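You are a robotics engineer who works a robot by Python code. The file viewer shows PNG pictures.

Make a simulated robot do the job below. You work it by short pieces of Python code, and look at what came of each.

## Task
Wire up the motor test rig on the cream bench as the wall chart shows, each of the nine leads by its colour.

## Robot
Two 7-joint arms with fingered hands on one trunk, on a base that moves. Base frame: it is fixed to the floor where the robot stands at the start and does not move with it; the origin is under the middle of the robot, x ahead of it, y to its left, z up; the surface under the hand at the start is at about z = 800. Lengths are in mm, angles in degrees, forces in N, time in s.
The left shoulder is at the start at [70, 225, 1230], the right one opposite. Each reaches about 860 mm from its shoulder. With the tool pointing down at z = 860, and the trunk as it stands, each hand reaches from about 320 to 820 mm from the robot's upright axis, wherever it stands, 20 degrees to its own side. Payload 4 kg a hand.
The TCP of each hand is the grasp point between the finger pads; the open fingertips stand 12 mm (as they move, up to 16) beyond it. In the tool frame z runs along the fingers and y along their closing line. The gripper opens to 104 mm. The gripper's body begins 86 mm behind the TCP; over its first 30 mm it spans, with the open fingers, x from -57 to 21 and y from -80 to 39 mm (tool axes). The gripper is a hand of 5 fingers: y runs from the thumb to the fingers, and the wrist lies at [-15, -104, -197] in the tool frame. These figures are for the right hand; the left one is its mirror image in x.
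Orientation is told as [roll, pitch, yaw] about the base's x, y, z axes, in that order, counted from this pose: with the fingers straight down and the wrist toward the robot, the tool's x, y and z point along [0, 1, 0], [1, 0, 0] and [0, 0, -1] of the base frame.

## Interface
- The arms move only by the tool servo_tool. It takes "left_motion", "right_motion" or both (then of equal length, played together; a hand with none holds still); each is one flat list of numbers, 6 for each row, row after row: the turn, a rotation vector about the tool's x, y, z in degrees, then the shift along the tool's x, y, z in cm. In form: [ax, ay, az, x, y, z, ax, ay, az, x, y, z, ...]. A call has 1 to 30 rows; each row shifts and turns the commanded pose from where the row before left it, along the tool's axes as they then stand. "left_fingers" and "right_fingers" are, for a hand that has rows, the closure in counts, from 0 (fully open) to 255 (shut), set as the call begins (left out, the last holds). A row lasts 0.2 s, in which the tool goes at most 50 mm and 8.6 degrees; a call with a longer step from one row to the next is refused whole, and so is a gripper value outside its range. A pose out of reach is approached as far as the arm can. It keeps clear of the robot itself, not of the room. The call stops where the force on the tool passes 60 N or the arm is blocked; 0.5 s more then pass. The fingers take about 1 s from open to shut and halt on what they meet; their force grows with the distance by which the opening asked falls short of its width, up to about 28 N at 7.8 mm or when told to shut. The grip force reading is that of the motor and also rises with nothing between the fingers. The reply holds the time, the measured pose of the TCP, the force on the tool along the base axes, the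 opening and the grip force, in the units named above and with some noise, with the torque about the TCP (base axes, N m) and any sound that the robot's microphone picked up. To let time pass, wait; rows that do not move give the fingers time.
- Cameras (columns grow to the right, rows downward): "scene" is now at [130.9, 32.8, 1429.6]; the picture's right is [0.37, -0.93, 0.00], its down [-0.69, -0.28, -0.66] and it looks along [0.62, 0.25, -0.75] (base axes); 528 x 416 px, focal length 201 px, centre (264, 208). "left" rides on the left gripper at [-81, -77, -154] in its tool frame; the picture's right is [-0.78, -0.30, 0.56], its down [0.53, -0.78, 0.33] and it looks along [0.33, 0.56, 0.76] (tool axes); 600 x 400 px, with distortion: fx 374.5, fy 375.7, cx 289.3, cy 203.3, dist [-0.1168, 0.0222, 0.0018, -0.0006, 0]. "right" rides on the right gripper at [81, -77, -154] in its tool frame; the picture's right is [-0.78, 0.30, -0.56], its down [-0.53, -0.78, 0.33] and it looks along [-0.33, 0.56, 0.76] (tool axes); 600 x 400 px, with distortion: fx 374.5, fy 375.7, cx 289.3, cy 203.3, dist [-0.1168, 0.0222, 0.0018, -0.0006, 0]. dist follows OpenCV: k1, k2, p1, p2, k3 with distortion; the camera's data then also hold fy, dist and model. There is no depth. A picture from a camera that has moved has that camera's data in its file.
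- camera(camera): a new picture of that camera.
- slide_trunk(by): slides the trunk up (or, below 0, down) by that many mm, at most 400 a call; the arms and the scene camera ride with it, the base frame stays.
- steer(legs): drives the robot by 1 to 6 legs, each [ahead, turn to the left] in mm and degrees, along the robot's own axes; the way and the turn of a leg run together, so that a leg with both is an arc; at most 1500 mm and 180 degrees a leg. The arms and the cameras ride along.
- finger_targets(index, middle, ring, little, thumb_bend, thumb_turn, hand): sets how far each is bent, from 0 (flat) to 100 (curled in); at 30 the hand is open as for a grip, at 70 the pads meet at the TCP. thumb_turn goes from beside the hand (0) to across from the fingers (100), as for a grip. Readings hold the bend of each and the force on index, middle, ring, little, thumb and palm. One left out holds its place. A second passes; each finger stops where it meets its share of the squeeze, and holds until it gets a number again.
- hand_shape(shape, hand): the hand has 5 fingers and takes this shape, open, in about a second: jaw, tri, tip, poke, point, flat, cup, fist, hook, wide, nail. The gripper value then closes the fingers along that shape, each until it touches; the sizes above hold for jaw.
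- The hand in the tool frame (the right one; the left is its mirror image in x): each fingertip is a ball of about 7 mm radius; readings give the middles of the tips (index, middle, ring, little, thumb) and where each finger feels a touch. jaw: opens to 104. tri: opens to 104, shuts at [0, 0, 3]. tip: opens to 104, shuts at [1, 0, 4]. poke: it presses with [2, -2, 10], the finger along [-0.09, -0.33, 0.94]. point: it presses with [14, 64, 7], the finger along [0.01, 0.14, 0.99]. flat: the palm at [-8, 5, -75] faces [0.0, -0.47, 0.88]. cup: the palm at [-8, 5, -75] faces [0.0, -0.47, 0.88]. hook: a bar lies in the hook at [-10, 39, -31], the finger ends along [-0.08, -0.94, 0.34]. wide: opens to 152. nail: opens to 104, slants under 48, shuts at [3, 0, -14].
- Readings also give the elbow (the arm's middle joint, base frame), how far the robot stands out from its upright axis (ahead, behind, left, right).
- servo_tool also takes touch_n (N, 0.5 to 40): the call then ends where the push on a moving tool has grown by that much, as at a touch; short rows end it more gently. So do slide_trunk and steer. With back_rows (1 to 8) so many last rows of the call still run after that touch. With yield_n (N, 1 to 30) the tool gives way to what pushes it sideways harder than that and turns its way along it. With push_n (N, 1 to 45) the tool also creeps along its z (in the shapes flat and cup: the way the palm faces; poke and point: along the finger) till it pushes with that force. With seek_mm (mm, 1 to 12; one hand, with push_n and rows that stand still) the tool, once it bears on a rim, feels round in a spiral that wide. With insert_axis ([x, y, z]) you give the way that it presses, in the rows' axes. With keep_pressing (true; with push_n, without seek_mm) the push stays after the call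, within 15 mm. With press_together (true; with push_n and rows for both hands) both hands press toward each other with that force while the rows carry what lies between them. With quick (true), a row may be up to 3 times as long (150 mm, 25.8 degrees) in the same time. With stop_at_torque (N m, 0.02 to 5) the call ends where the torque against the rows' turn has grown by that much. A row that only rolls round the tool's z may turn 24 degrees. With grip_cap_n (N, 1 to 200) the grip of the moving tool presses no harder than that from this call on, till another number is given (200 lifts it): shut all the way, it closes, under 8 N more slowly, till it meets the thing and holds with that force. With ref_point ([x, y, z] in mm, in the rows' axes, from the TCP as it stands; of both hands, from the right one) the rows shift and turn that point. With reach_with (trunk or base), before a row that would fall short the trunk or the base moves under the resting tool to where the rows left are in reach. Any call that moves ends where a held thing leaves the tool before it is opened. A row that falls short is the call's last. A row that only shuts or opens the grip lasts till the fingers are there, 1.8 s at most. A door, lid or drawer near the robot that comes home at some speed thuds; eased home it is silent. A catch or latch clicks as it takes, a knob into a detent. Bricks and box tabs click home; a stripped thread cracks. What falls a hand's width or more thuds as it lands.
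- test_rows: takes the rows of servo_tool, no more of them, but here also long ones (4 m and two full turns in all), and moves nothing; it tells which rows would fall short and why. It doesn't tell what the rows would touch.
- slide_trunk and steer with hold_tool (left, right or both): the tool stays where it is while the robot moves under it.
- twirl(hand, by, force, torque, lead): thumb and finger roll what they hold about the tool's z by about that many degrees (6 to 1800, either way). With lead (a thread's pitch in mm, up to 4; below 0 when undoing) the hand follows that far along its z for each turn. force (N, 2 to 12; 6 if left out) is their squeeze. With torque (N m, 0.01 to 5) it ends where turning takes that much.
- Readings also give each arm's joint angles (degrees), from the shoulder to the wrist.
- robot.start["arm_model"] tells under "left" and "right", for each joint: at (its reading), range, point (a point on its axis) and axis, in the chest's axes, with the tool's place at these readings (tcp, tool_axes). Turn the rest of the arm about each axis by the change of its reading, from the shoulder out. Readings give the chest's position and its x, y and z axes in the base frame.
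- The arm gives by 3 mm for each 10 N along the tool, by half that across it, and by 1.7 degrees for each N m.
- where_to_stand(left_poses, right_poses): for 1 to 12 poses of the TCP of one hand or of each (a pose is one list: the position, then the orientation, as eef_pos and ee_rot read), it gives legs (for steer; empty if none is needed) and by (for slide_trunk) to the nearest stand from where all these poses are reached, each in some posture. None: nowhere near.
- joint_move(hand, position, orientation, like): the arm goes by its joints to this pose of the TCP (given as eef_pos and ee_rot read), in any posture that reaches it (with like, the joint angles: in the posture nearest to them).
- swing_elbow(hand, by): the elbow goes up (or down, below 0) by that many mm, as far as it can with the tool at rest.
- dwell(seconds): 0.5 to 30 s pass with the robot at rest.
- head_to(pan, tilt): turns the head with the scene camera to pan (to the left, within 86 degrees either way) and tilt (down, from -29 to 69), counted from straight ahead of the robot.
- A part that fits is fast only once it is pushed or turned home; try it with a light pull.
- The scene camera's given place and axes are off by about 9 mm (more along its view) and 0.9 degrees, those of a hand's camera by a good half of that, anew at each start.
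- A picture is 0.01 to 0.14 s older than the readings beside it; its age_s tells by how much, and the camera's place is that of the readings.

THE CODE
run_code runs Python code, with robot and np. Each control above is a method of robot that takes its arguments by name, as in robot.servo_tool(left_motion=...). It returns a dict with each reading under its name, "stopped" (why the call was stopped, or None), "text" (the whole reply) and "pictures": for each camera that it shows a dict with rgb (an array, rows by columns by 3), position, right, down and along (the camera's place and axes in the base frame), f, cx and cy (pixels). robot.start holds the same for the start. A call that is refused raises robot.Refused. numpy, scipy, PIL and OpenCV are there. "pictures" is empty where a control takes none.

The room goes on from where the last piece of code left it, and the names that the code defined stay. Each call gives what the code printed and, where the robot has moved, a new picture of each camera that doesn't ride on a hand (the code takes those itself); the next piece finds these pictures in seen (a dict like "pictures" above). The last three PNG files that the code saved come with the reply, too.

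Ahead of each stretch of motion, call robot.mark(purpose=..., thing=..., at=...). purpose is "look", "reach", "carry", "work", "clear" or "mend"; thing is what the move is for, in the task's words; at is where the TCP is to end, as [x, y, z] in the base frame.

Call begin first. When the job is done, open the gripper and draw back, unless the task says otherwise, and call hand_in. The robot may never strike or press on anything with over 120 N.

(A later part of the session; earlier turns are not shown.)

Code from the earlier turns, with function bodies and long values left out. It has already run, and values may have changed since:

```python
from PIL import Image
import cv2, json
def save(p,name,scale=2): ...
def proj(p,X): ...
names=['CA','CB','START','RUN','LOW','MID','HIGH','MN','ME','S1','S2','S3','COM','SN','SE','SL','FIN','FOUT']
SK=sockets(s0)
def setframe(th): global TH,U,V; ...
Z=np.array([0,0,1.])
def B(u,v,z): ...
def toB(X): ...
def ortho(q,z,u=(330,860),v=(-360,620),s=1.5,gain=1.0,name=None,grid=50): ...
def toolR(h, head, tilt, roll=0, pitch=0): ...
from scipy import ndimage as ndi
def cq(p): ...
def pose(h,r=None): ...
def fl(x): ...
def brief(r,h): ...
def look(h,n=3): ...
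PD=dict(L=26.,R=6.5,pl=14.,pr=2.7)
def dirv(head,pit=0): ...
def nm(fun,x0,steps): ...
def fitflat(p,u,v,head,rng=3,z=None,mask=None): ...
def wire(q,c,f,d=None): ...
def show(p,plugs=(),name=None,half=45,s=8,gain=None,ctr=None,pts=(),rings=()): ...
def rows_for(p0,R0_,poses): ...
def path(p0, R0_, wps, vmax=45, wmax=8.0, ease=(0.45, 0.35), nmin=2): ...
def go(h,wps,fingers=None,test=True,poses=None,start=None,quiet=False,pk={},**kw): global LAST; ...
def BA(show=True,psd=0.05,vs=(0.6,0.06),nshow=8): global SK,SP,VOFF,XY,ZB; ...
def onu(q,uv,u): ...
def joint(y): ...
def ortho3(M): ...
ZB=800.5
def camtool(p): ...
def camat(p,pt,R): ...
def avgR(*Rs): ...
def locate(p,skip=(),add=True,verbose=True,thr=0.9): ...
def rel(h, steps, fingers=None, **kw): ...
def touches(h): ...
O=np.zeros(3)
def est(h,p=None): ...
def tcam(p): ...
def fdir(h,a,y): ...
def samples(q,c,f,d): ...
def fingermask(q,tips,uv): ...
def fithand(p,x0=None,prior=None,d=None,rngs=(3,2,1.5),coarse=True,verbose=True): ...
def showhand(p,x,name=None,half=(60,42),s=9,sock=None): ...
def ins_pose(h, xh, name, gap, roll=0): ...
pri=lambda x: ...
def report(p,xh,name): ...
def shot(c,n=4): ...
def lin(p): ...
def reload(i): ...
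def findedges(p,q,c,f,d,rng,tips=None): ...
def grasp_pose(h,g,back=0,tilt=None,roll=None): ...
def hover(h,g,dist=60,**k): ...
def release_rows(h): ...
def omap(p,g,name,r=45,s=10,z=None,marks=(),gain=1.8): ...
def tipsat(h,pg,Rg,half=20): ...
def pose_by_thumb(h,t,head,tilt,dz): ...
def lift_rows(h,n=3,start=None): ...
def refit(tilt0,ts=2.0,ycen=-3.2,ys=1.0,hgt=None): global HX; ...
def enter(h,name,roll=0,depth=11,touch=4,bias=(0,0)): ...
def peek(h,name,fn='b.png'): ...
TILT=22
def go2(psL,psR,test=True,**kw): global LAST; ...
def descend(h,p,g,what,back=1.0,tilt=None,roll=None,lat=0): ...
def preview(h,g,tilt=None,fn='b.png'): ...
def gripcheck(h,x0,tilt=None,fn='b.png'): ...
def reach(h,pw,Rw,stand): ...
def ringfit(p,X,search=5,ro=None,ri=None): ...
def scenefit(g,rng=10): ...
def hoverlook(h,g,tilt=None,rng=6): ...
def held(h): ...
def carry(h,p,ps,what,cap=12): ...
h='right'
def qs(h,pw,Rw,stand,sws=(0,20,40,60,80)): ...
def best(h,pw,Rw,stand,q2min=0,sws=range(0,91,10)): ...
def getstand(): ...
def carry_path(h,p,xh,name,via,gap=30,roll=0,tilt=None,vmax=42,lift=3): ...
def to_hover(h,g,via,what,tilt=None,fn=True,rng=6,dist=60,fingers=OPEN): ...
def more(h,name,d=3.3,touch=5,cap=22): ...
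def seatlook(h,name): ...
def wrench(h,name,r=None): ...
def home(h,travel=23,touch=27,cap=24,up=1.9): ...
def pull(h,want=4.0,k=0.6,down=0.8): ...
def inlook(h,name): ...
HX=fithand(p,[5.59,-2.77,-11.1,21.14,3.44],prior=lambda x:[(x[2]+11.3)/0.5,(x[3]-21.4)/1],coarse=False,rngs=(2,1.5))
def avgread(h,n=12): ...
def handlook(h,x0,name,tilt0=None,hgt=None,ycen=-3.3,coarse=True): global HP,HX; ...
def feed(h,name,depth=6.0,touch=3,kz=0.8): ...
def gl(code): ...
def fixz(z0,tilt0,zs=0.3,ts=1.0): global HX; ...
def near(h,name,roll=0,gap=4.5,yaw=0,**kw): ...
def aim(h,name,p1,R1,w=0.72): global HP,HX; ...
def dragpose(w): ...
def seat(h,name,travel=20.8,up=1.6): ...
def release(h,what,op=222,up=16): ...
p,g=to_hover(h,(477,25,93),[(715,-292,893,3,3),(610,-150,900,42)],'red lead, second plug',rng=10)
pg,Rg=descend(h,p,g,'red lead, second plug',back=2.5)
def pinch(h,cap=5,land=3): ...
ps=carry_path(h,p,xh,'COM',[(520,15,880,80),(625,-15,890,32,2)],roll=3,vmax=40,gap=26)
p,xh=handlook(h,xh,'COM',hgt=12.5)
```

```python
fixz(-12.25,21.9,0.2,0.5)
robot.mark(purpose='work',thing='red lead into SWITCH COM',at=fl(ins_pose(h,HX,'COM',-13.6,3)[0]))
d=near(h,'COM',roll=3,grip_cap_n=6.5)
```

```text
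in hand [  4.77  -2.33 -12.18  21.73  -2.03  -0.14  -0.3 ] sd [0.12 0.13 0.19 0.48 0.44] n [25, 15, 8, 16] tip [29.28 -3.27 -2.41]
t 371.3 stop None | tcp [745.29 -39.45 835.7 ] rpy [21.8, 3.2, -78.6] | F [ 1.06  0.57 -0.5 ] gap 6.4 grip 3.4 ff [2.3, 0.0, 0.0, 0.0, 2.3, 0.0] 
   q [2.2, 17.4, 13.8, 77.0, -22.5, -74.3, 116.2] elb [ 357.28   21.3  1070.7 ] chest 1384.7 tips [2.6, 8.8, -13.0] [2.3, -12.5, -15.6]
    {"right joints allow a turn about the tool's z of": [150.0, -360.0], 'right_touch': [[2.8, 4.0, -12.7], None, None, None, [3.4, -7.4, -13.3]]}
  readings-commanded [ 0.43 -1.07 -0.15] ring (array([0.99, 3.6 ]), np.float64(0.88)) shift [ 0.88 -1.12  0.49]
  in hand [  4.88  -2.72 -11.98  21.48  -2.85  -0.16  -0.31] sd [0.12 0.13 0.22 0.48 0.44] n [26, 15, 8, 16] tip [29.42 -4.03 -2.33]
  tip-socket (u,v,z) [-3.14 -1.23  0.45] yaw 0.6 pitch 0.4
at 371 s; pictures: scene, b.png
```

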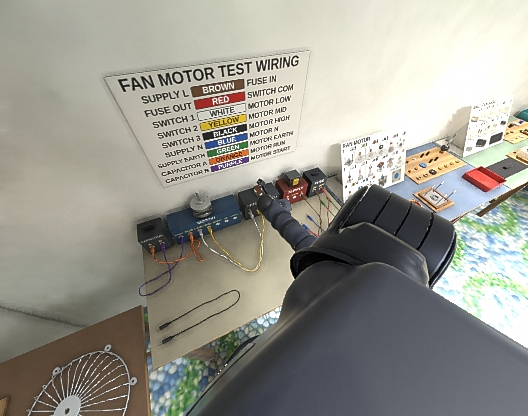

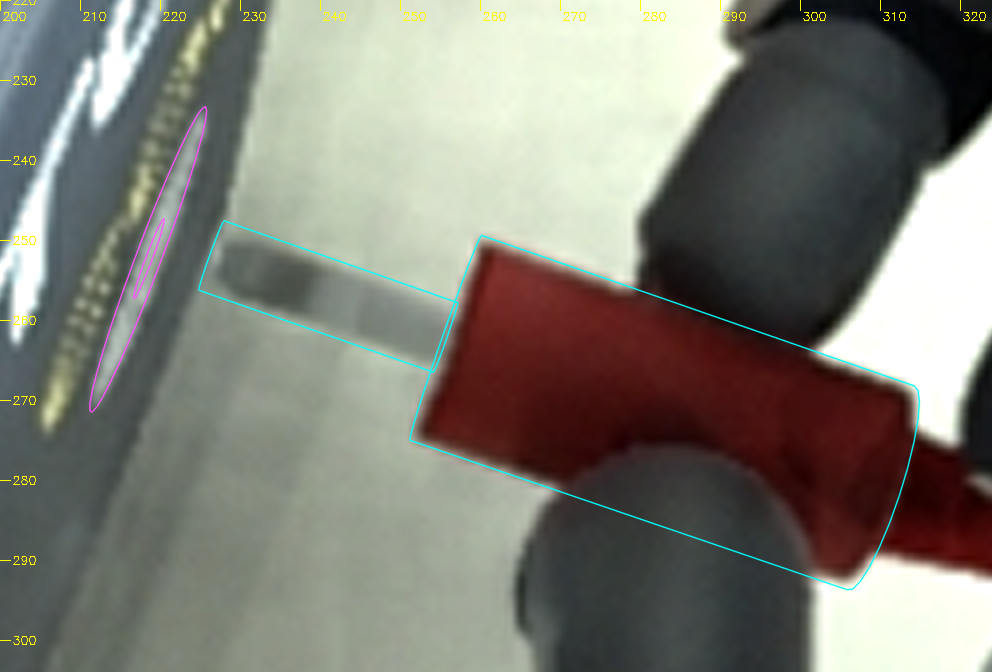

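```python
dd,slip=feed(h,'COM',touch=2.2,kz=0.6)
```

```text
tip-socket (u,v,z) [-3.14 -1.23  0.45] yaw 0.6 pitch 0.4
t 373.0 stop stopped in row 6 (right hand): the force on the tool changed by as much as was asked; the commanded pose now lies on the row's line, as far along as the tool got | tcp [749.97 -38.01 834.5 ] rpy [21.7, 3.1, -78.5] | F [-0.39 -0.32  0.2 ] gap 7.0 grip 3.1 ff [2.3, 0.0, 0.1, 0.0, 2.6, 0.0] 
   q [3.1, 17.4, 13.6, 75.9, -22.8, -74.1, 116.3] elb [ 364.47   19.97 1075.5 ] chest 1384.7 tips [4.0, 9.1, -13.9] [3.8, -13.7, -16.7]
    {"right joints allow a turn about the tool's z of": [140.0, -360.0], 'stopped in row 6 (right hand)': "the force on the tool changed by as much as was asked; the commanded pose now lies on the row's line, as far along as the tool got", 'right_touch': [[3.5, 4.2, -11.7], None, None, None, [3.2, -7.3, -12.7]]}
   rows 7 miss [-4.47  0.15 -0.91] [-0.12  0.08  0.11]
   touch 0 [3.5, 4.2, -11.7] z 846.4
   touch 4 [3.2, -7.3, -12.7] z 847.9
  F [-0.39 -0.32  0.2 ] T about TCP [ 0.   -0.03  0.02] about the pin [-0.   -0.02  0.03] tcp-socket [-25.52  -1.47 -14.69]
  in hand [  3.28  -2.58 -11.66  21.08  -4.22  -0.16  -0.35] sd [0.24 0.23 0.42 0.86 0.51] n [24, 15, 8, 16] tip [27.85 -4.52 -2.19]
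  tip-socket (u,v,z) [-0.37  1.41 -1.62] yaw 2.0 pitch 0.9
  slip in hand 1.4
at 373 s; pictures: scene, b.png
```

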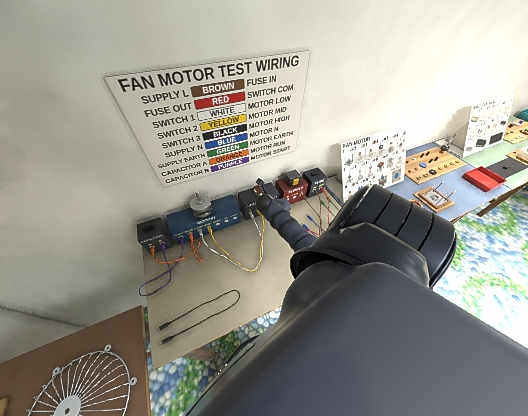

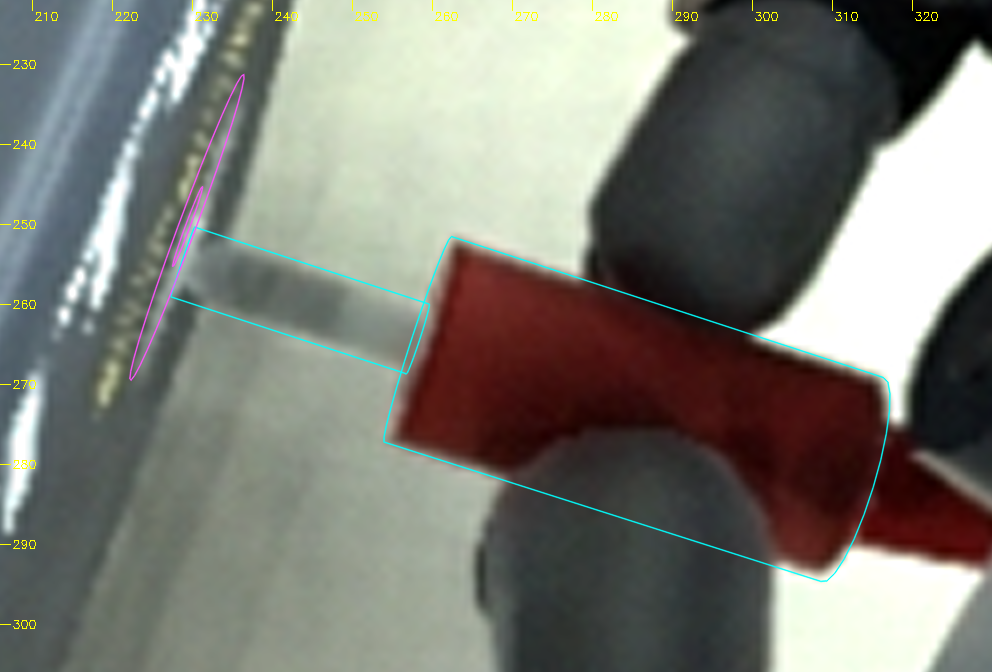

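```python
def rimlook(h,name):
    p=look(h,8); pt,R=locate(p,skip=names); q=cq(p)
    xh=fithand(p,HX,prior=lambda x:[(x[2]-HX[2])/0.5,(x[3]-HX[3])/1],coarse=False,rngs=(4,2,1.5)); report(p,xh,name)
    c=proj(q,SK[name]); e=B(*toB(np.cross(U,SK[name]-q['position']))); e/=np.linalg.norm(e)
    if e@V<0: e=-e
    ts=np.arange(-14,14.01,0.5); us=np.arange(-4,4.01,0.25)
    Xs=SK[name]+ts[None,:,None]*e+us[:,None,None]*U; uv=proj(q,Xs.reshape(-1,3)); g_=p['rgbf'].min(2)
    I=ndi.map_coordinates(g_,[uv[:,1],uv[:,0]],order=1).reshape(len(us),len(ts))
    tip=pt+R@(xh[:3]+fdir(h,xh[3],xh[4])*(PD['L']/2+PD['pl'])); te=(tip-SK[name])@e
    Xs=SK[name]+np.arange(-14,14.01,0.04)[None,:,None]*e+np.arange(6,-10,-0.04)[:,None,None]*U; uv=proj(q,Xs.reshape(-1,3)).reshape(*Xs.shape[:2],2).astype(np.float32)
    im=cv2.remap(np.clip(p['rgbf']*2.6,0,255).astype(np.uint8),uv[...,0],uv[...,1],cv2.INTER_CUBIC)
    for t in range(-14,15,2): cv2.line(im,(int((t+14)/0.04),0),(int((t+14)/0.04),12),(255,255,0),1); cv2.putText(im,str(t),(int((t+14)/0.04)-6,26),0,0.4,(255,255,0),1)
    cv2.line(im,(int((te+14)/0.04),200),(int((te+14)/0.04),400),(0,255,255),1)
    Image.fromarray(cv2.resize(im,None,fx=1.6,fy=1.6)).save('a.png'); print('  tip along e %.2f (e ='%te,toB(e),')'); return p,xh
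p,xh=rimlook(h,'COM')
```

```text
in hand [  3.28  -2.59 -11.67  21.08  -4.18  -0.15  -0.35] sd [0.24 0.23 0.42 0.85 0.5 ] n [24, 15, 8, 16] tip [27.85 -4.51 -2.2 ]
  tip-socket (u,v,z) [-0.37  1.4  -1.62] yaw 1.9 pitch 0.9
  tip along e 1.89 (e = [-0.    0.93 -0.36] )
at 373 s; pictures: a.png
```

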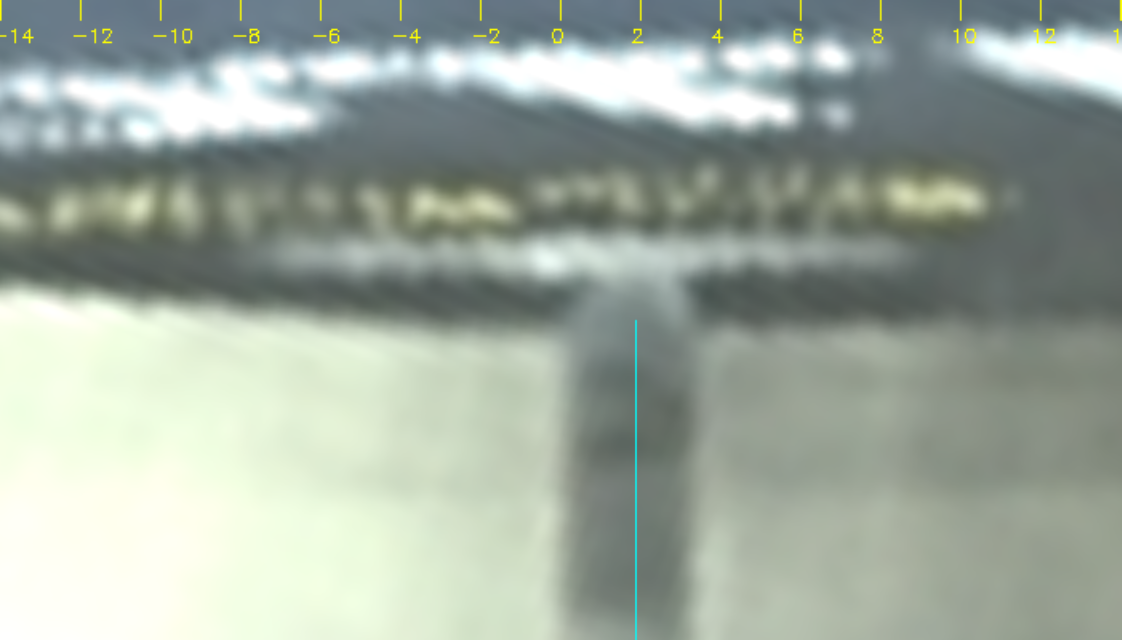

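```python
R=pose(h)[1]
r=rel(h,[(Z*0.38-V*0.2,O)]*5+[(O,O)],push_n=1.4,insert_axis=fl(R.T@U)); touches(h); wrench(h,'COM'); dd,slip=inlook(h,'COM')
```

```text
t 374.6 stop None | tcp [751.11 -39.22 838.9 ] rpy [21.7, 3.1, -78.5] | F [ 0.99  0.69 -0.4 ] gap 7.0 grip 2.7 ff [2.6, 0.0, 0.0, 0.0, 2.8, 0.0] 
   q [3.3, 17.6, 13.8, 76.1, -22.6, -74.3, 115.9] elb [ 362.95   18.79 1072.8 ] chest 1384.7 tips [4.0, 9.1, -13.9] [3.8, -13.7, -16.7]
    {"right joints allow a turn about the tool's z of": [140.0, -360.0], 'right_touch': [[1.6, 3.8, -12.2], None, None, None, [3.8, -6.4, -12.1]]}
   rows 6 miss [ 1.15 -0.2   2.5 ] [0. 0. 0.]
   touch 0 [1.6, 3.8, -12.2] z 850.6
   touch 4 [3.8, -6.4, -12.1] z 851.9
  F [ 0.99  0.69 -0.4 ] T about TCP [-0.03 -0.05  0.01] about the pin [-0.03 -0.07 -0.01] tcp-socket [-24.37  -2.68 -10.29]
  in hand [  3.23  -2.68 -11.77  21.34  -4.87  -0.14  -0.3 ] sd [0.24 0.23 0.42 0.87 0.52] n [25, 15, 8, 16] tip [27.74 -4.92 -2.2 ]
  tip-socket (u,v,z) [0.88 0.29 1.88] yaw 2.6 pitch 0.6
  slip in hand 1.5
at 375 s; pictures: scene, b.png
```

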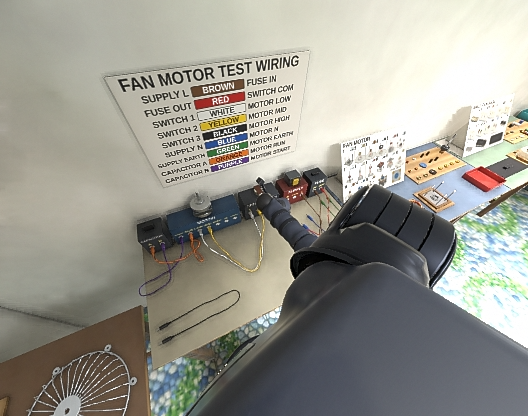

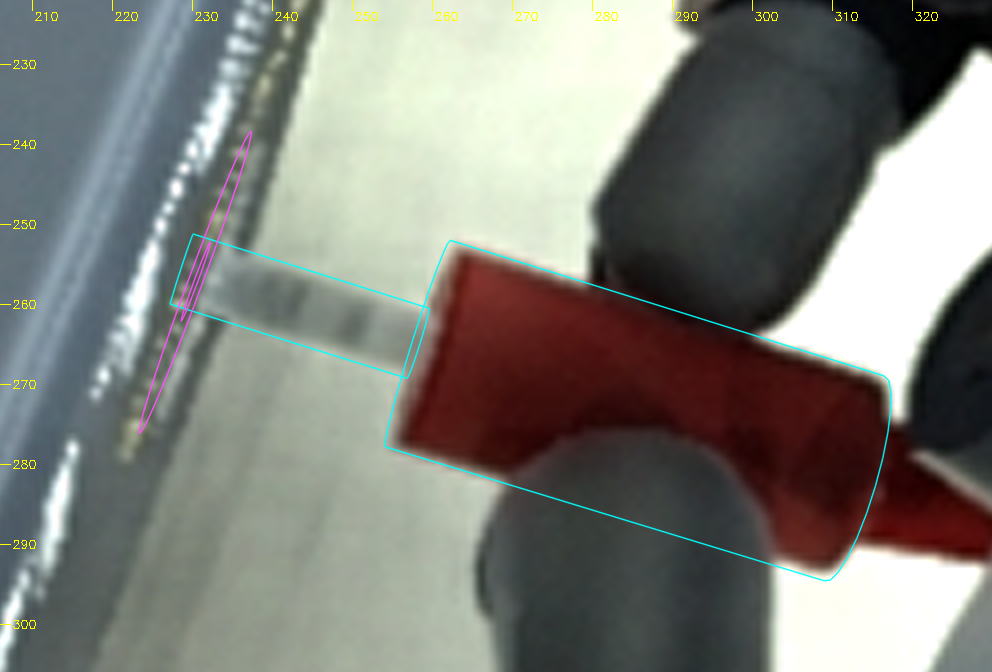

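```python
r=rel(h,[(U*1.2-Z*0.2,O)]*2,touch_n=3,quiet=True); wrench(h,'COM'); dd,slip=inlook(h,'COM')
```

```text
F [-1.24  0.4  -0.8 ] T about TCP [ 0.02 -0.03 -0.03] about the pin [ 0.03 -0.03 -0.04] tcp-socket [-21.52  -1.93 -10.49]
  in hand [  3.17  -2.65 -11.74  21.31  -5.    -0.14  -0.4 ] sd [0.25 0.23 0.43 0.87 0.53] n [25, 15, 8, 14] tip [27.68 -4.95 -2.18]
  tip-socket (u,v,z) [2.51 1.43 1.48] yaw 2.7 pitch 0.6
  slip in hand 1.5
at 375 s; pictures: scene, b.png
```

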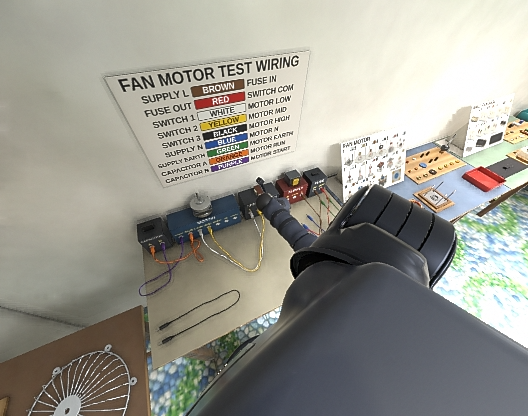

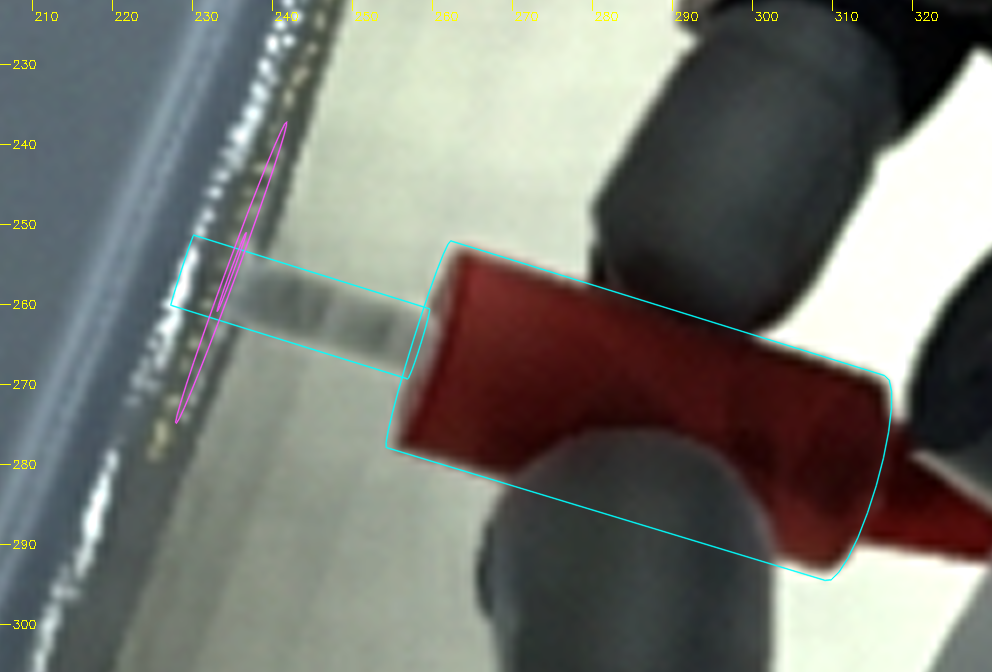

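```python
ok=seat(h,'COM',21.5,0.8); print(ok)
```

```text
grip 20.4
   touch 0 [10.4, 2.9, -7.9] z 849.5
   touch 4 [7.0, -7.9, -8.3] z 849.2
  F [-4.3  -2.87 -1.9 ] T about TCP [ 0.05 -0.01 -0.08] about the pin [ 0.02 -0.02 -0.01] tcp-socket [-22.22  -2.27 -10.69]
t 378.9 stop None | tcp [766.82 -37.68 839.5 ] rpy [21.5, 3.1, -78.6] | F [-17.89   5.16   2.4 ] gap 4.2 grip 24.5 ff [22.6, 0.0, 0.0, 0.0, 25.5, 0.0] 
   q [7.0, 18.2, 13.3, 71.3, -22.9, -73.3, 115.6] elb [ 385.19   26.47 1076.8 ] chest 1385.0 tips [4.0, 7.9, -12.7] [0.5, -12.2, -15.0]
    {"right joints allow a turn about the tool's z of": [110.0, -360.0], 'heard': 'snap', 'right_touch': [[2.1, 2.8, -10.4], None, None, None, [2.3, -8.2, -10.0]]}
   rows 10 miss [-7.95  1.14  0.2 ] [-0.14  0.18  0.11]
   touch 0 [2.1, 2.8, -10.4] z 849.8
   touch 4 [2.3, -8.2, -10.0] z 850.1
  F [-17.89   5.16   2.4 ] T about TCP [-0.07 -0.2   0.04] about the pin [-0.02  0.   -0.05] tcp-socket [-8.67 -1.13 -9.69]
t 380.1 stop None | tcp [766.6  -37.73 840.  ] rpy [21.9, 3.1, -78.4] | F [1.81 1.93 0.  ] gap 3.6 grip 24.0 ff [22.6, 0.0, 0.0, 0.0, 22.6, 0.1] 
   q [5.8, 17.9, 13.7, 73.2, -23.0, -73.4, 115.6] elb [ 377.24   21.3  1075.3 ] chest 1384.0 tips [4.0, 7.9, -12.7] [2.9, -12.5, -14.7]
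    {"right joints allow a turn about the tool's z of": [120.0, -360.0], 'left_mean force': [0.22, 0.06, -0.32], 'right_mean force': [1.93, 2.23, 1.48], 'right_touch': [[2.0, 2.8, -9.5], None, None, None, [3.9, -7.6, -10.0]]}
   rows 6 miss [13.57 -0.05  1.3 ] [ 0.08 -0.39  0.18]
  pull 2.4 N
True
at 380 s; pictures: scene, b.png, a.png
```

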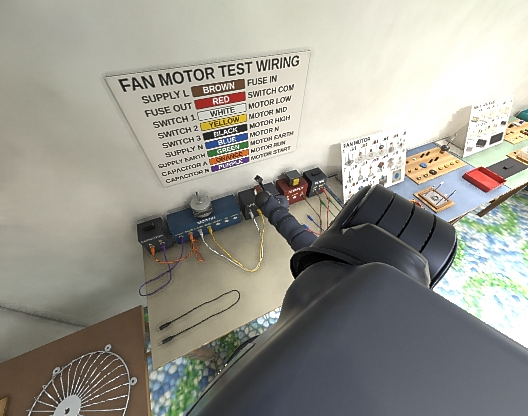

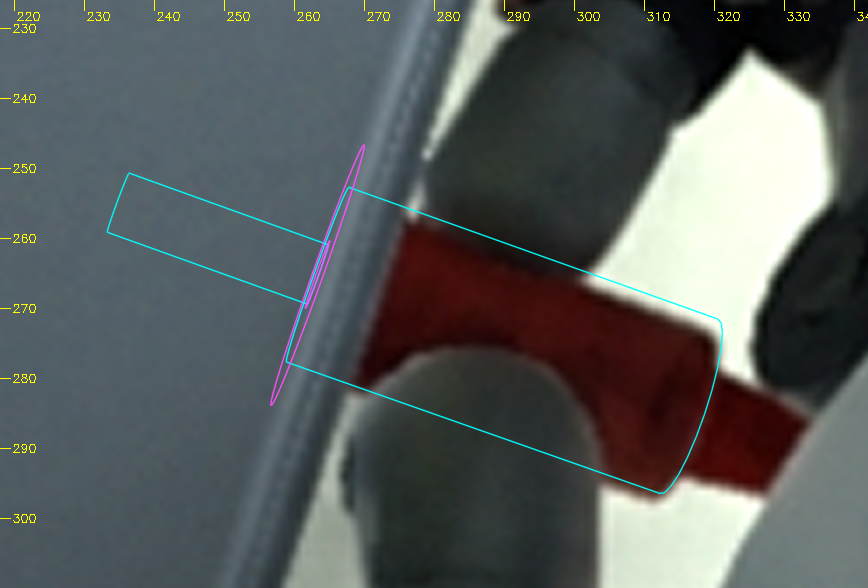

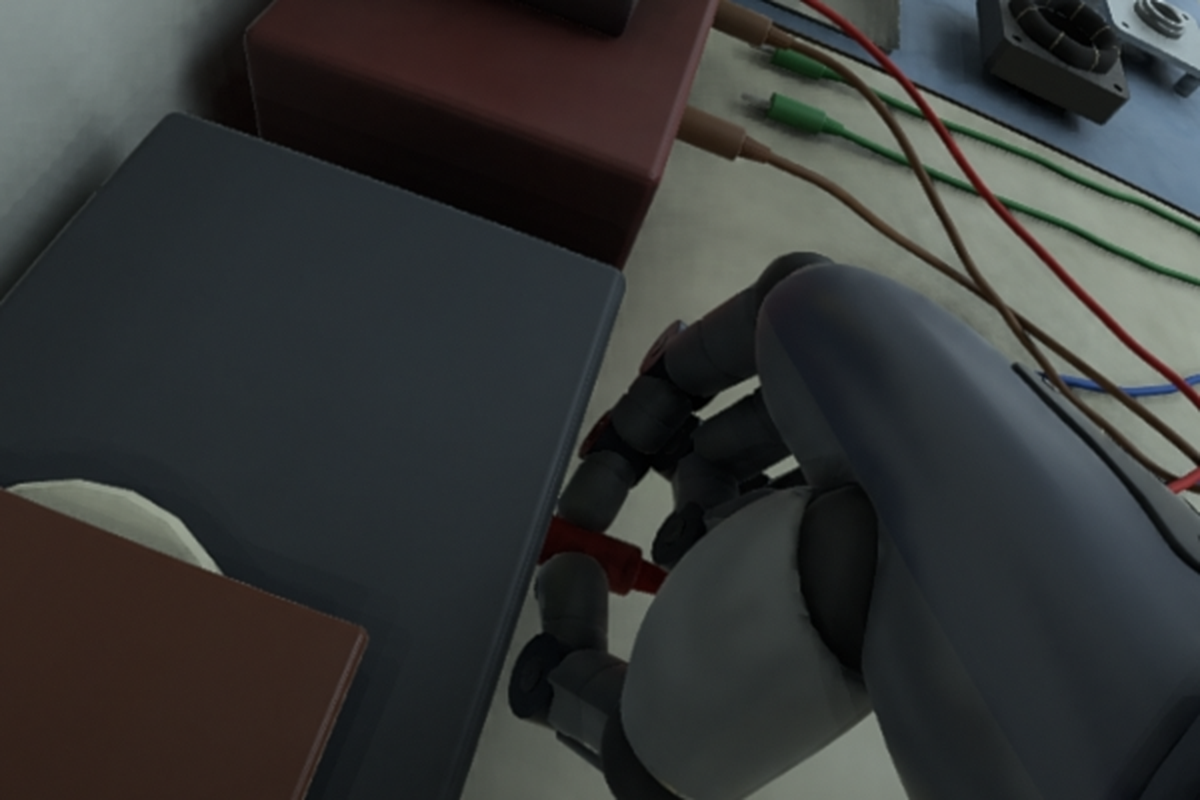

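```python
release(h,'red lead at SWITCH COM')
g=(435,516,92); ph,Rh=hover(h,g); p0,R0b=pose(h); stand=getstand()
via=[(712,-20,895,5,2),(610,170,905,45),(500,400,890,80)]
ps=path(p0,R0b,[(B(*w[:3]),toolR(h,w[3],22,w[4] if len(w)>4 else 0)) for w in via]+[(ph,Rh)])
print(len(ps),robot.test_rows(right_motion=rows_for(p0,R0b,ps+[grasp_pose(h,g)]))['text'].split('\n')[0])
for w in via: print(w); qs(h,B(*w[:3]),toolR(h,w[3],22),stand,sws=(20,40,60))
qs(h,*grasp_pose(h,g),stand)
```

```text
t 381.5 stop None | tcp [759.72 -38.53 855.1 ] rpy [21.7, 3.2, -78.7] | F [1.06 0.57 1.  ] gap 13.6 grip 0.0 ff [0.0, 0.0, 0.0, 0.0, 0.0, 0.0] 
   q [4.5, 17.8, 14.6, 77.6, -22.3, -76.4, 113.8] elb [ 370.67   20.93 1072.5 ] chest 1385.4 tips [3.2, 13.9, -13.1] [2.5, -15.4, -15.0]
    {"right joints allow a turn about the tool's z of": [140.0, -360.0]}
   rows 4 miss [-3.6  -1.66 -1.57] [ 0.06  0.22 -0.29]
17 every row is in reach
(712, -20, 895, 5, 2)
   sw 20 [ -6.  13.  16.  97. -25. -80. 106.] elbow [  57. -307. -320.] margin 35
   sw 40 [ -8.  28.   3.  97. -14. -86. 120.] elbow [  48. -379. -292.] margin 29
   sw 60 [ -7.  42. -11.  97.  -2. -88. 135.] elbow [  59. -443. -248.] margin 27
(610, 170, 905, 45)
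   sw 20 [-21.  16. -10. 118. -26. -73.  98.] elbow [ -25. -312. -304.] margin 26
   sw 40 [-16.  32. -23. 118. -20. -80. 115.] elbow [  11. -393. -279.] margin 26
   sw 60 [ -4.  46. -42. 118. -13. -85. 132.] elbow [  67. -453. -240.] margin 26
(500, 400, 890, 80)
   sw 20 [  2.  20. -57. 109. -27. -78. 105.] elbow [  92. -320. -316.] margin 35
   sw 40 [ 18.  26. -75. 109. -19. -84. 121.] elbow [ 167. -352. -289.] margin 31
   sw 60 [ 35.  27. -96. 109.  -9. -88. 137.] elbow [ 243. -358. -248.] margin 27
   sw 0 [  1.  -2. -56.  76. -40. -57. 103.] elbow [  88. -198. -329.] margin 21
   sw 20 [ 12.   3. -73.  76. -30. -64. 115.] elbow [ 144. -225. -322.] margin 26
   sw 40 [ 24.   5. -90.  76. -20. -69. 128.] elbow [ 203. -235. -302.] margin 28
   sw 60 [  36.    3. -107.   76.   -8.  -73.  140.] elbow [ 257. -226. -272.] margin 26
   sw 80 [  46.   -2. -123.   76.    3.  -73.  154.] elbow [ 301. -199. -235.] margin 18
at 382 s; pictures: scene
```

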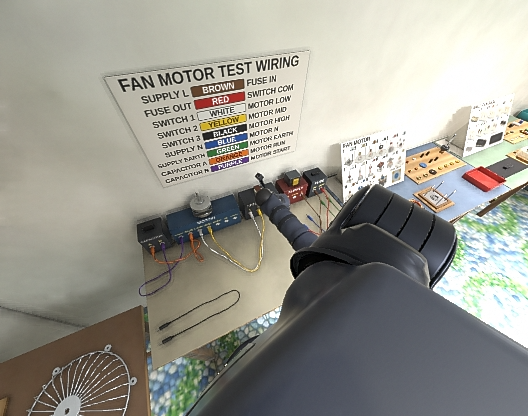

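```python
p,g=to_hover(h,(479,517,92),[(712,-20,895,5,2),(620,170,905,45),(525,400,890,80)],'black lead, first plug',rng=6,fingers=205)
if p is not None: save(p,'b.png',2); sc=shot('scene',5); ortho(cq(sc),ZB+4,u=(380,800),v=(-360,560),s=1.4,name='c.png');
```

```text
t 385.5 stop None | tcp [478.85 497.15 849.  ] rpy [21.5, 0.0, 15.7] | F [-0.32  0.39 -0.8 ] gap 19.3 grip 0.1 ff [0.1, 0.1, 0.0, 0.0, 0.0, 0.0] 
   q [2.1, 3.4, -52.4, 89.9, -31.1, -63.0, 92.0] elb [ 308.53  107.52 1054.  ] chest 1384.6 tips [2.1, 16.5, -12.9] [2.8, -18.6, -14.6]
    {"right joints allow a turn about the tool's z of": [20.0, -360.0]}
   rows 17 miss [-1.43 -0.33 -2.2 ] [-0.48 -0.14  0.07]
  plug [479.78 519.44  97.75] 1.3
at 386 s; pictures: scene, a.png, b.png, c.png
```

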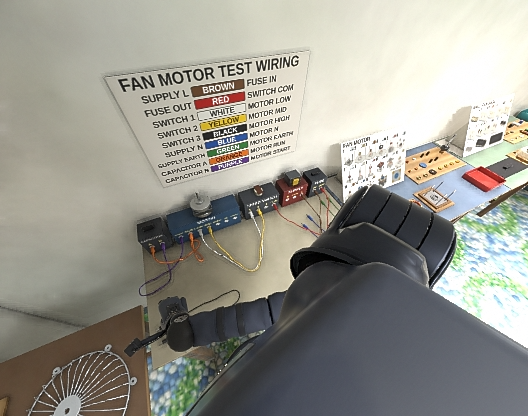

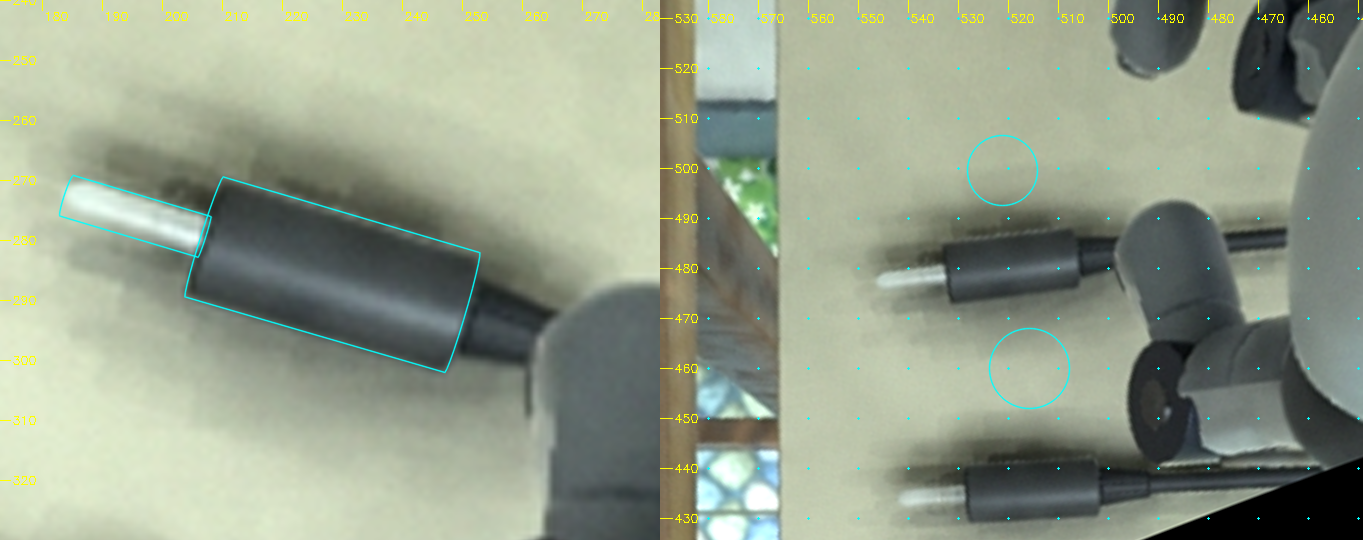

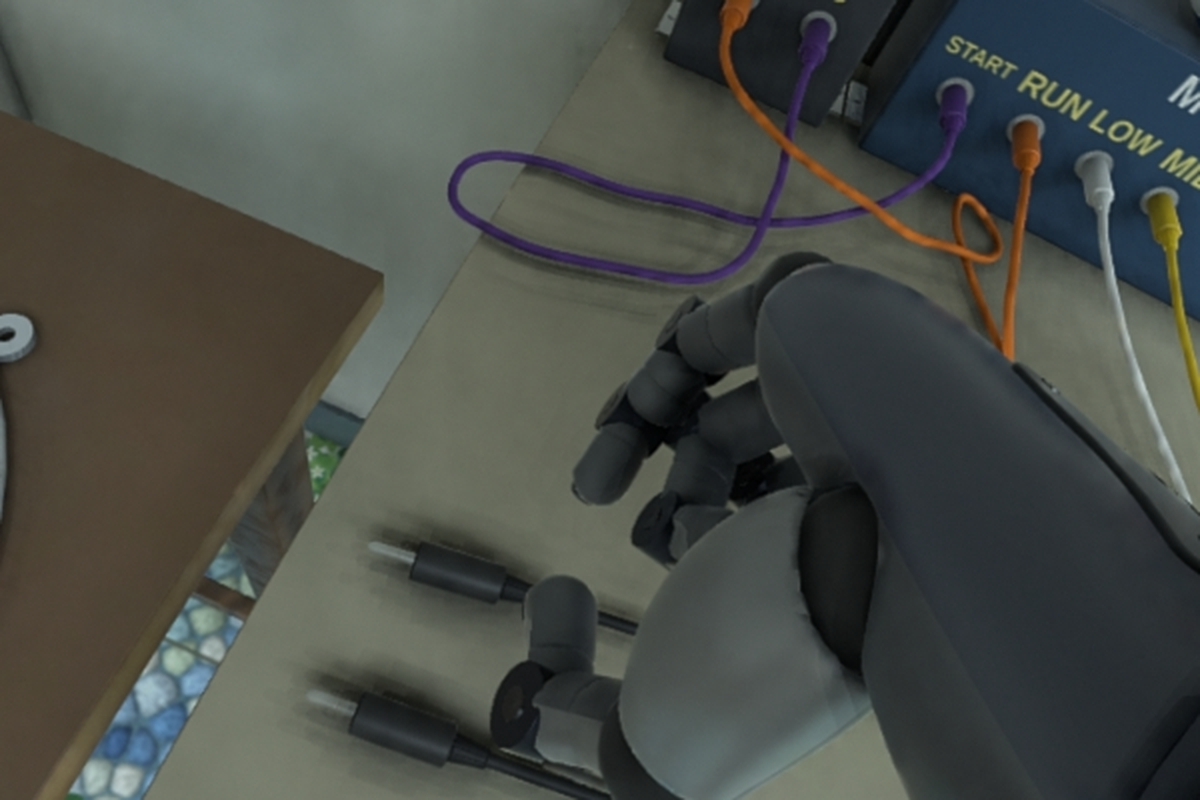

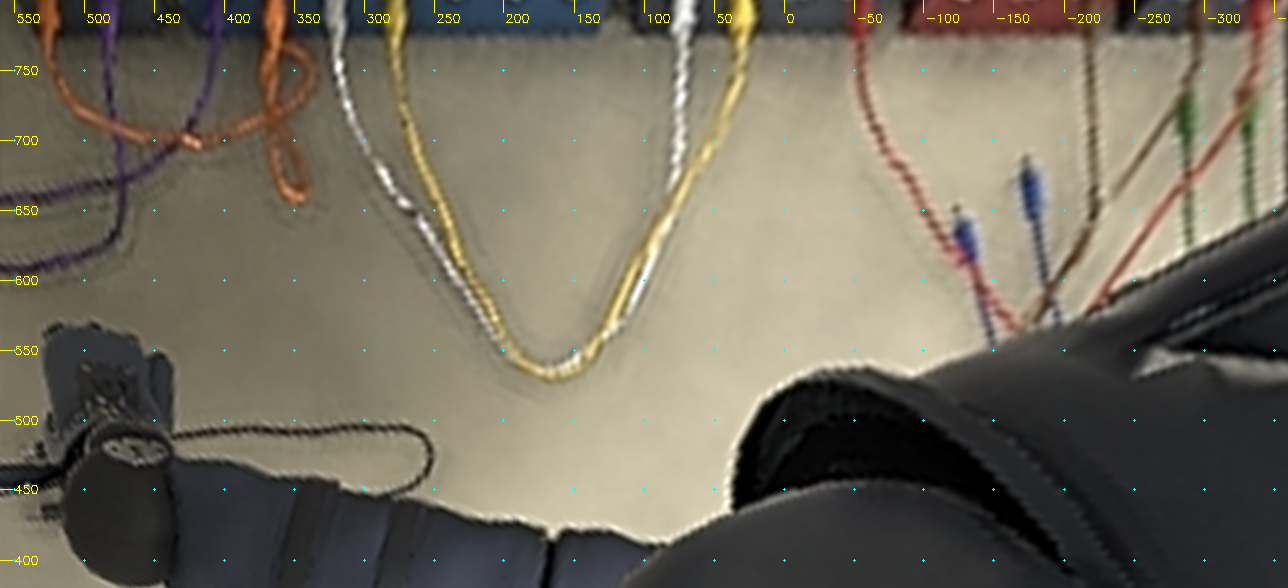

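View /tmp

```text
4.0K	/tmp
```

```python
h='right'
p,g=hoverlook(h,g,TILT,3); print(g)
save(p,'b.png',2)
```

```text
  plug [479.88 519.47  98.1 ] 1.28
(np.float64(479.88170592601955), np.float64(519.4662787658274), np.float64(98.09781803981619))
at 386 s; pictures: a.png, b.png
```

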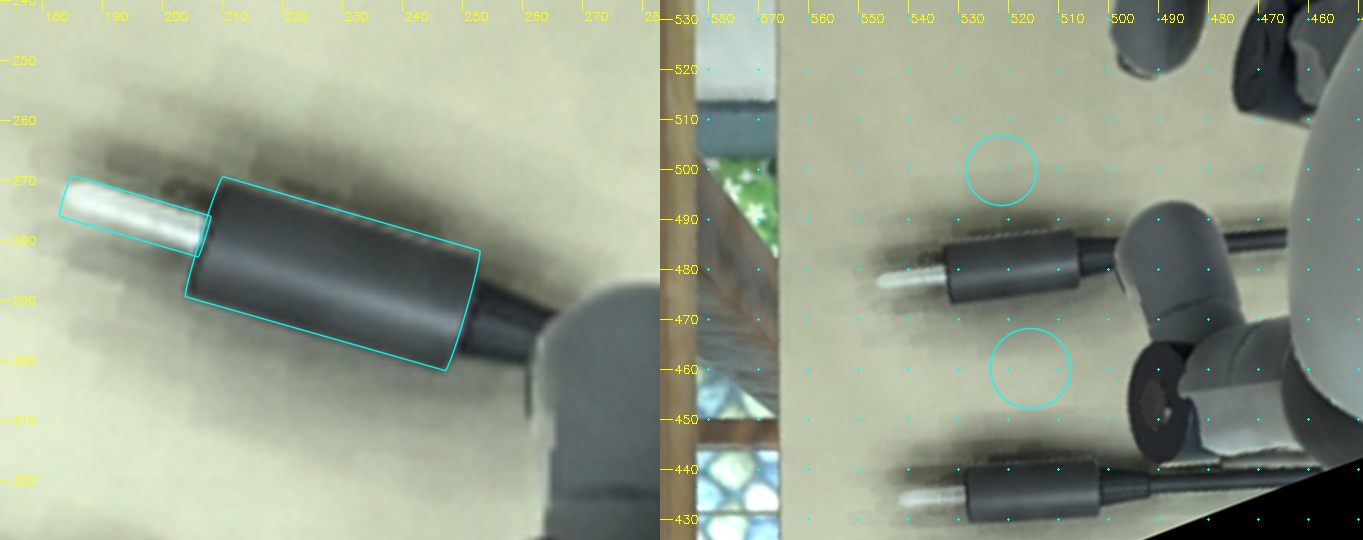

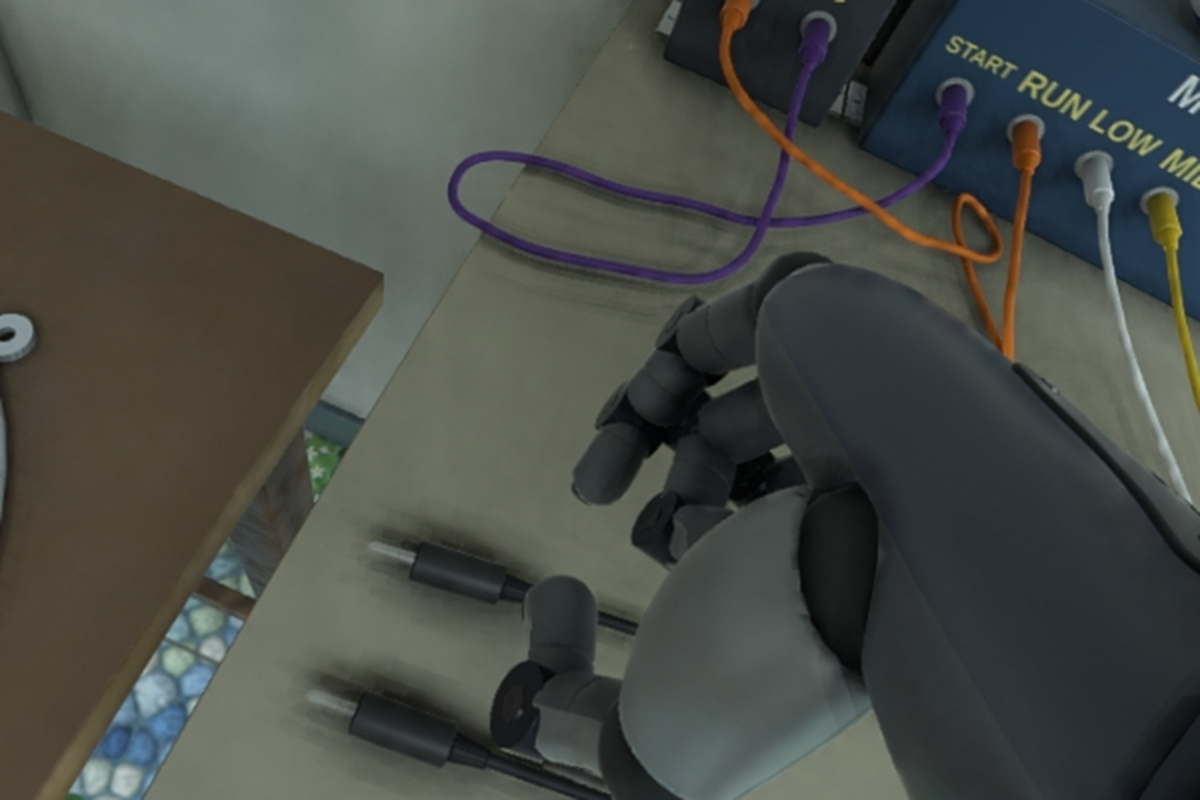

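```python
g=(480.0,519.4,96.5)
pg,Rg=descend(h,p,g,'black lead, first plug',back=2.2)
p,xh=preview(h,g)
```

```text
t 387.0 stop None | tcp [482.33 519.56 799.6 ] rpy [22.3, 0.4, 20.3] | F [ 2.16 -0.83  4.8 ] gap 18.8 grip 0.1 ff [0.0, 0.0, 0.0, 0.1, 4.6, 0.1] 
   q [5.6, 0.7, -52.8, 75.7, -31.1, -51.5, 94.0] elb [ 325.28  128.66 1059.5 ] chest 1384.7 tips [2.1, 16.5, -12.9] [2.8, -18.6, -14.6]
    {"right joints allow a turn about the tool's z of": [20.0, -280.0], 'right_touch': [None, None, None, None, [-1.8, -44.5, -13.2]]}
   rows 6 miss [ 1.82 -0.63  2.53] [0.14 0.48 0.17]
   touch 4 [-1.8, -44.5, -13.2] z 811.4
  in hand [ 2.76 -3.53 -6.38 21.46  0.4  -0.25 -0.46] sd [0.15 0.15 0.26 0.9  0.61] n [28, 13, 8, 16] tip [27.33 -3.34  3.28]
  plug from pinch centre: along 3.0, side(+index) -2.9, tips above touch 3.6
at 387 s; pictures: scene, b.png
```

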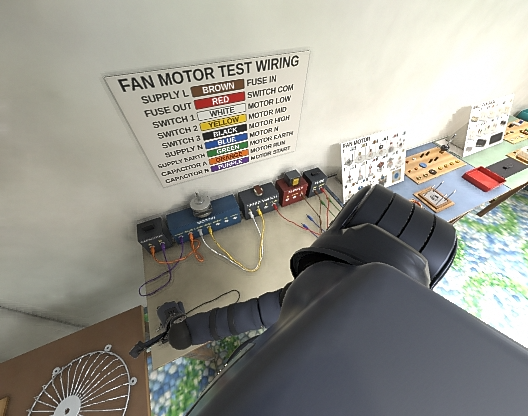

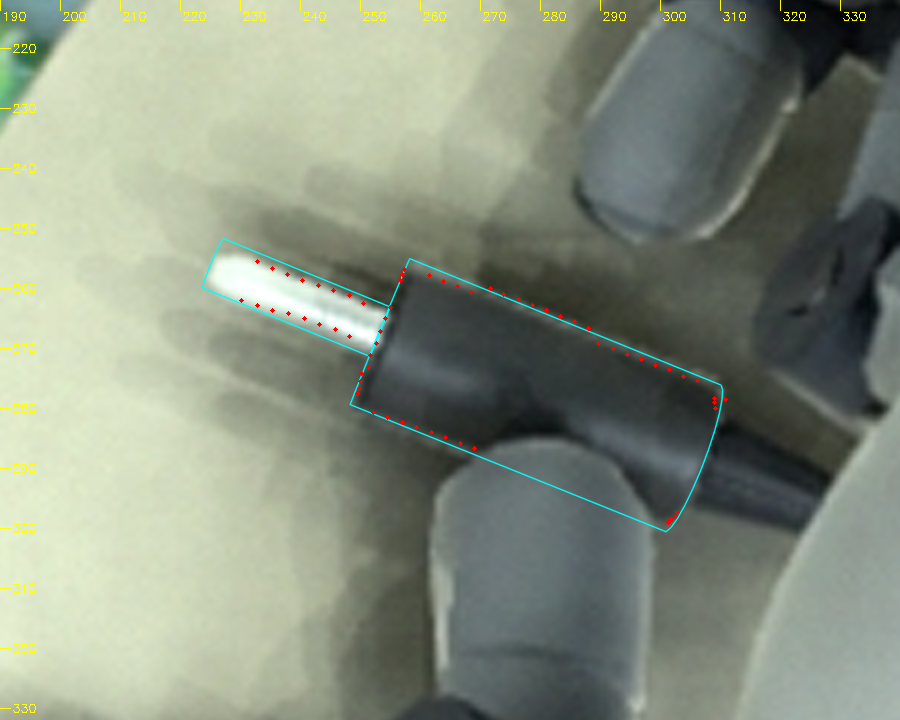

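```python
pt,R=pose(h); yy=R[:,1].copy(); yy[2]=0; yy/=np.linalg.norm(yy); f=dirv(g[2])
robot.mark(purpose='reach',thing='black lead, first plug',at=fl(pt+yy*5-Z*3))
r=rel(h,[(Z*1.8+yy*2.0,f*1.0),(yy*2.8,f*1.0),(yy*1.8-Z*1.2,O),(-Z*1.6,O)]); touches(h)
p,xh=preview(h,(g[0]+3,g[1],g[2]))
```

```text
t 388.5 stop None | tcp [487.6  521.78 796.5 ] rpy [22.4, 1.9, 20.3] | F [ 0.05 -0.63  1.  ] gap 19.2 grip 0.0 ff [0.1, 0.1, 0.0, 0.1, 0.1, 0.0] 
   q [7.1, 1.2, -53.2, 75.0, -27.9, -51.3, 93.6] elb [ 331.42  128.51 1058.6 ] chest 1384.2 tips [2.1, 16.5, -12.9] [3.7, -19.4, -15.6]
    {"right joints allow a turn about the tool's z of": [20.0, -280.0]}
   rows 4 miss [-1.28  1.45 -2.1 ] [ 0.26 -0.44 -0.  ]
  in hand [ 3.31 -5.73 -9.15 22.04  0.73 -0.13 -0.35] sd [0.14 0.15 0.25 0.87 0.54] n [24, 15, 6, 16] tip [27.78 -5.39  0.76]
  plug from pinch centre: along 2.5, side(+index) -5.1, tips above touch 0.8
at 389 s; pictures: scene, b.png
```

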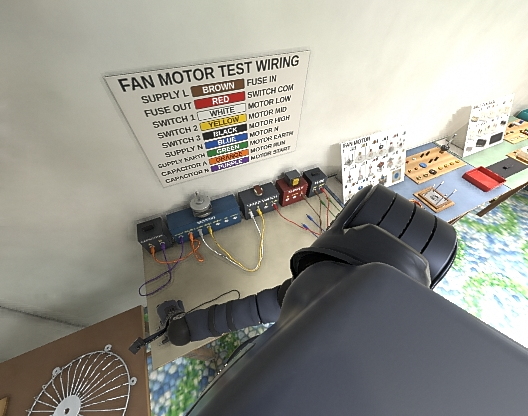

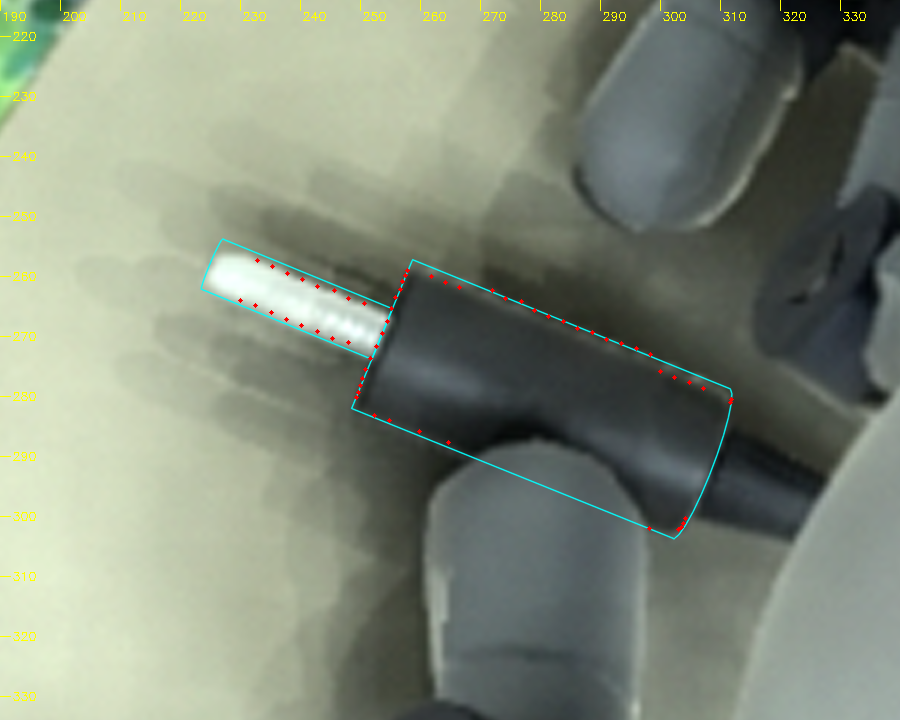

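```python
pinch(h); p,xh,HG=gripcheck(h,[4,-3,-12,22,0]); print(held(h))
```

```text
landed z 794.1 F 3.2
   touch 0 [-2.0, 19.7, -9.4] z 801.5
   touch 4 [-0.9, -13.0, -7.8] z 801.3
t 391.1 stop None | tcp [487.16 519.53 791.9 ] rpy [22.4, 1.7, 20.3] | F [0.8  0.32 1.3 ] gap 8.2 grip 4.5 ff [5.1, 0.0, 0.0, 0.1, 3.5, 0.0] 
   q [7.1, 1.1, -53.2, 74.3, -28.3, -50.8, 93.9] elb [ 329.02  129.2  1059.2 ] chest 1384.2 tips [4.3, 10.3, -13.4] [3.5, -12.9, -14.9]
    {"right joints allow a turn about the tool's z of": [20.0, -180.0], 'left_mean force': [0.08, -0.23, 0.25], 'right_mean force': [0.76, 0.23, 2.87], 'right_touch': [[1.7, 8.2, -12.5], None, None, None, [1.8, -7.1, -13.7]]}
   touch 0 [1.7, 8.2, -12.5] z 803.9
   touch 4 [1.8, -7.1, -13.7] z 805.5
  in hand [  3.85  -1.12 -11.05  21.66   1.88  -0.17  -0.34] sd [0.6  0.54 1.03 2.22 1.18] n [24, 10, 4, 16] tip [28.37 -0.25 -1.31]
  axis over bench 4.1 height over TCP if on bench 13.7
True
at 391 s; pictures: scene, b.png
```

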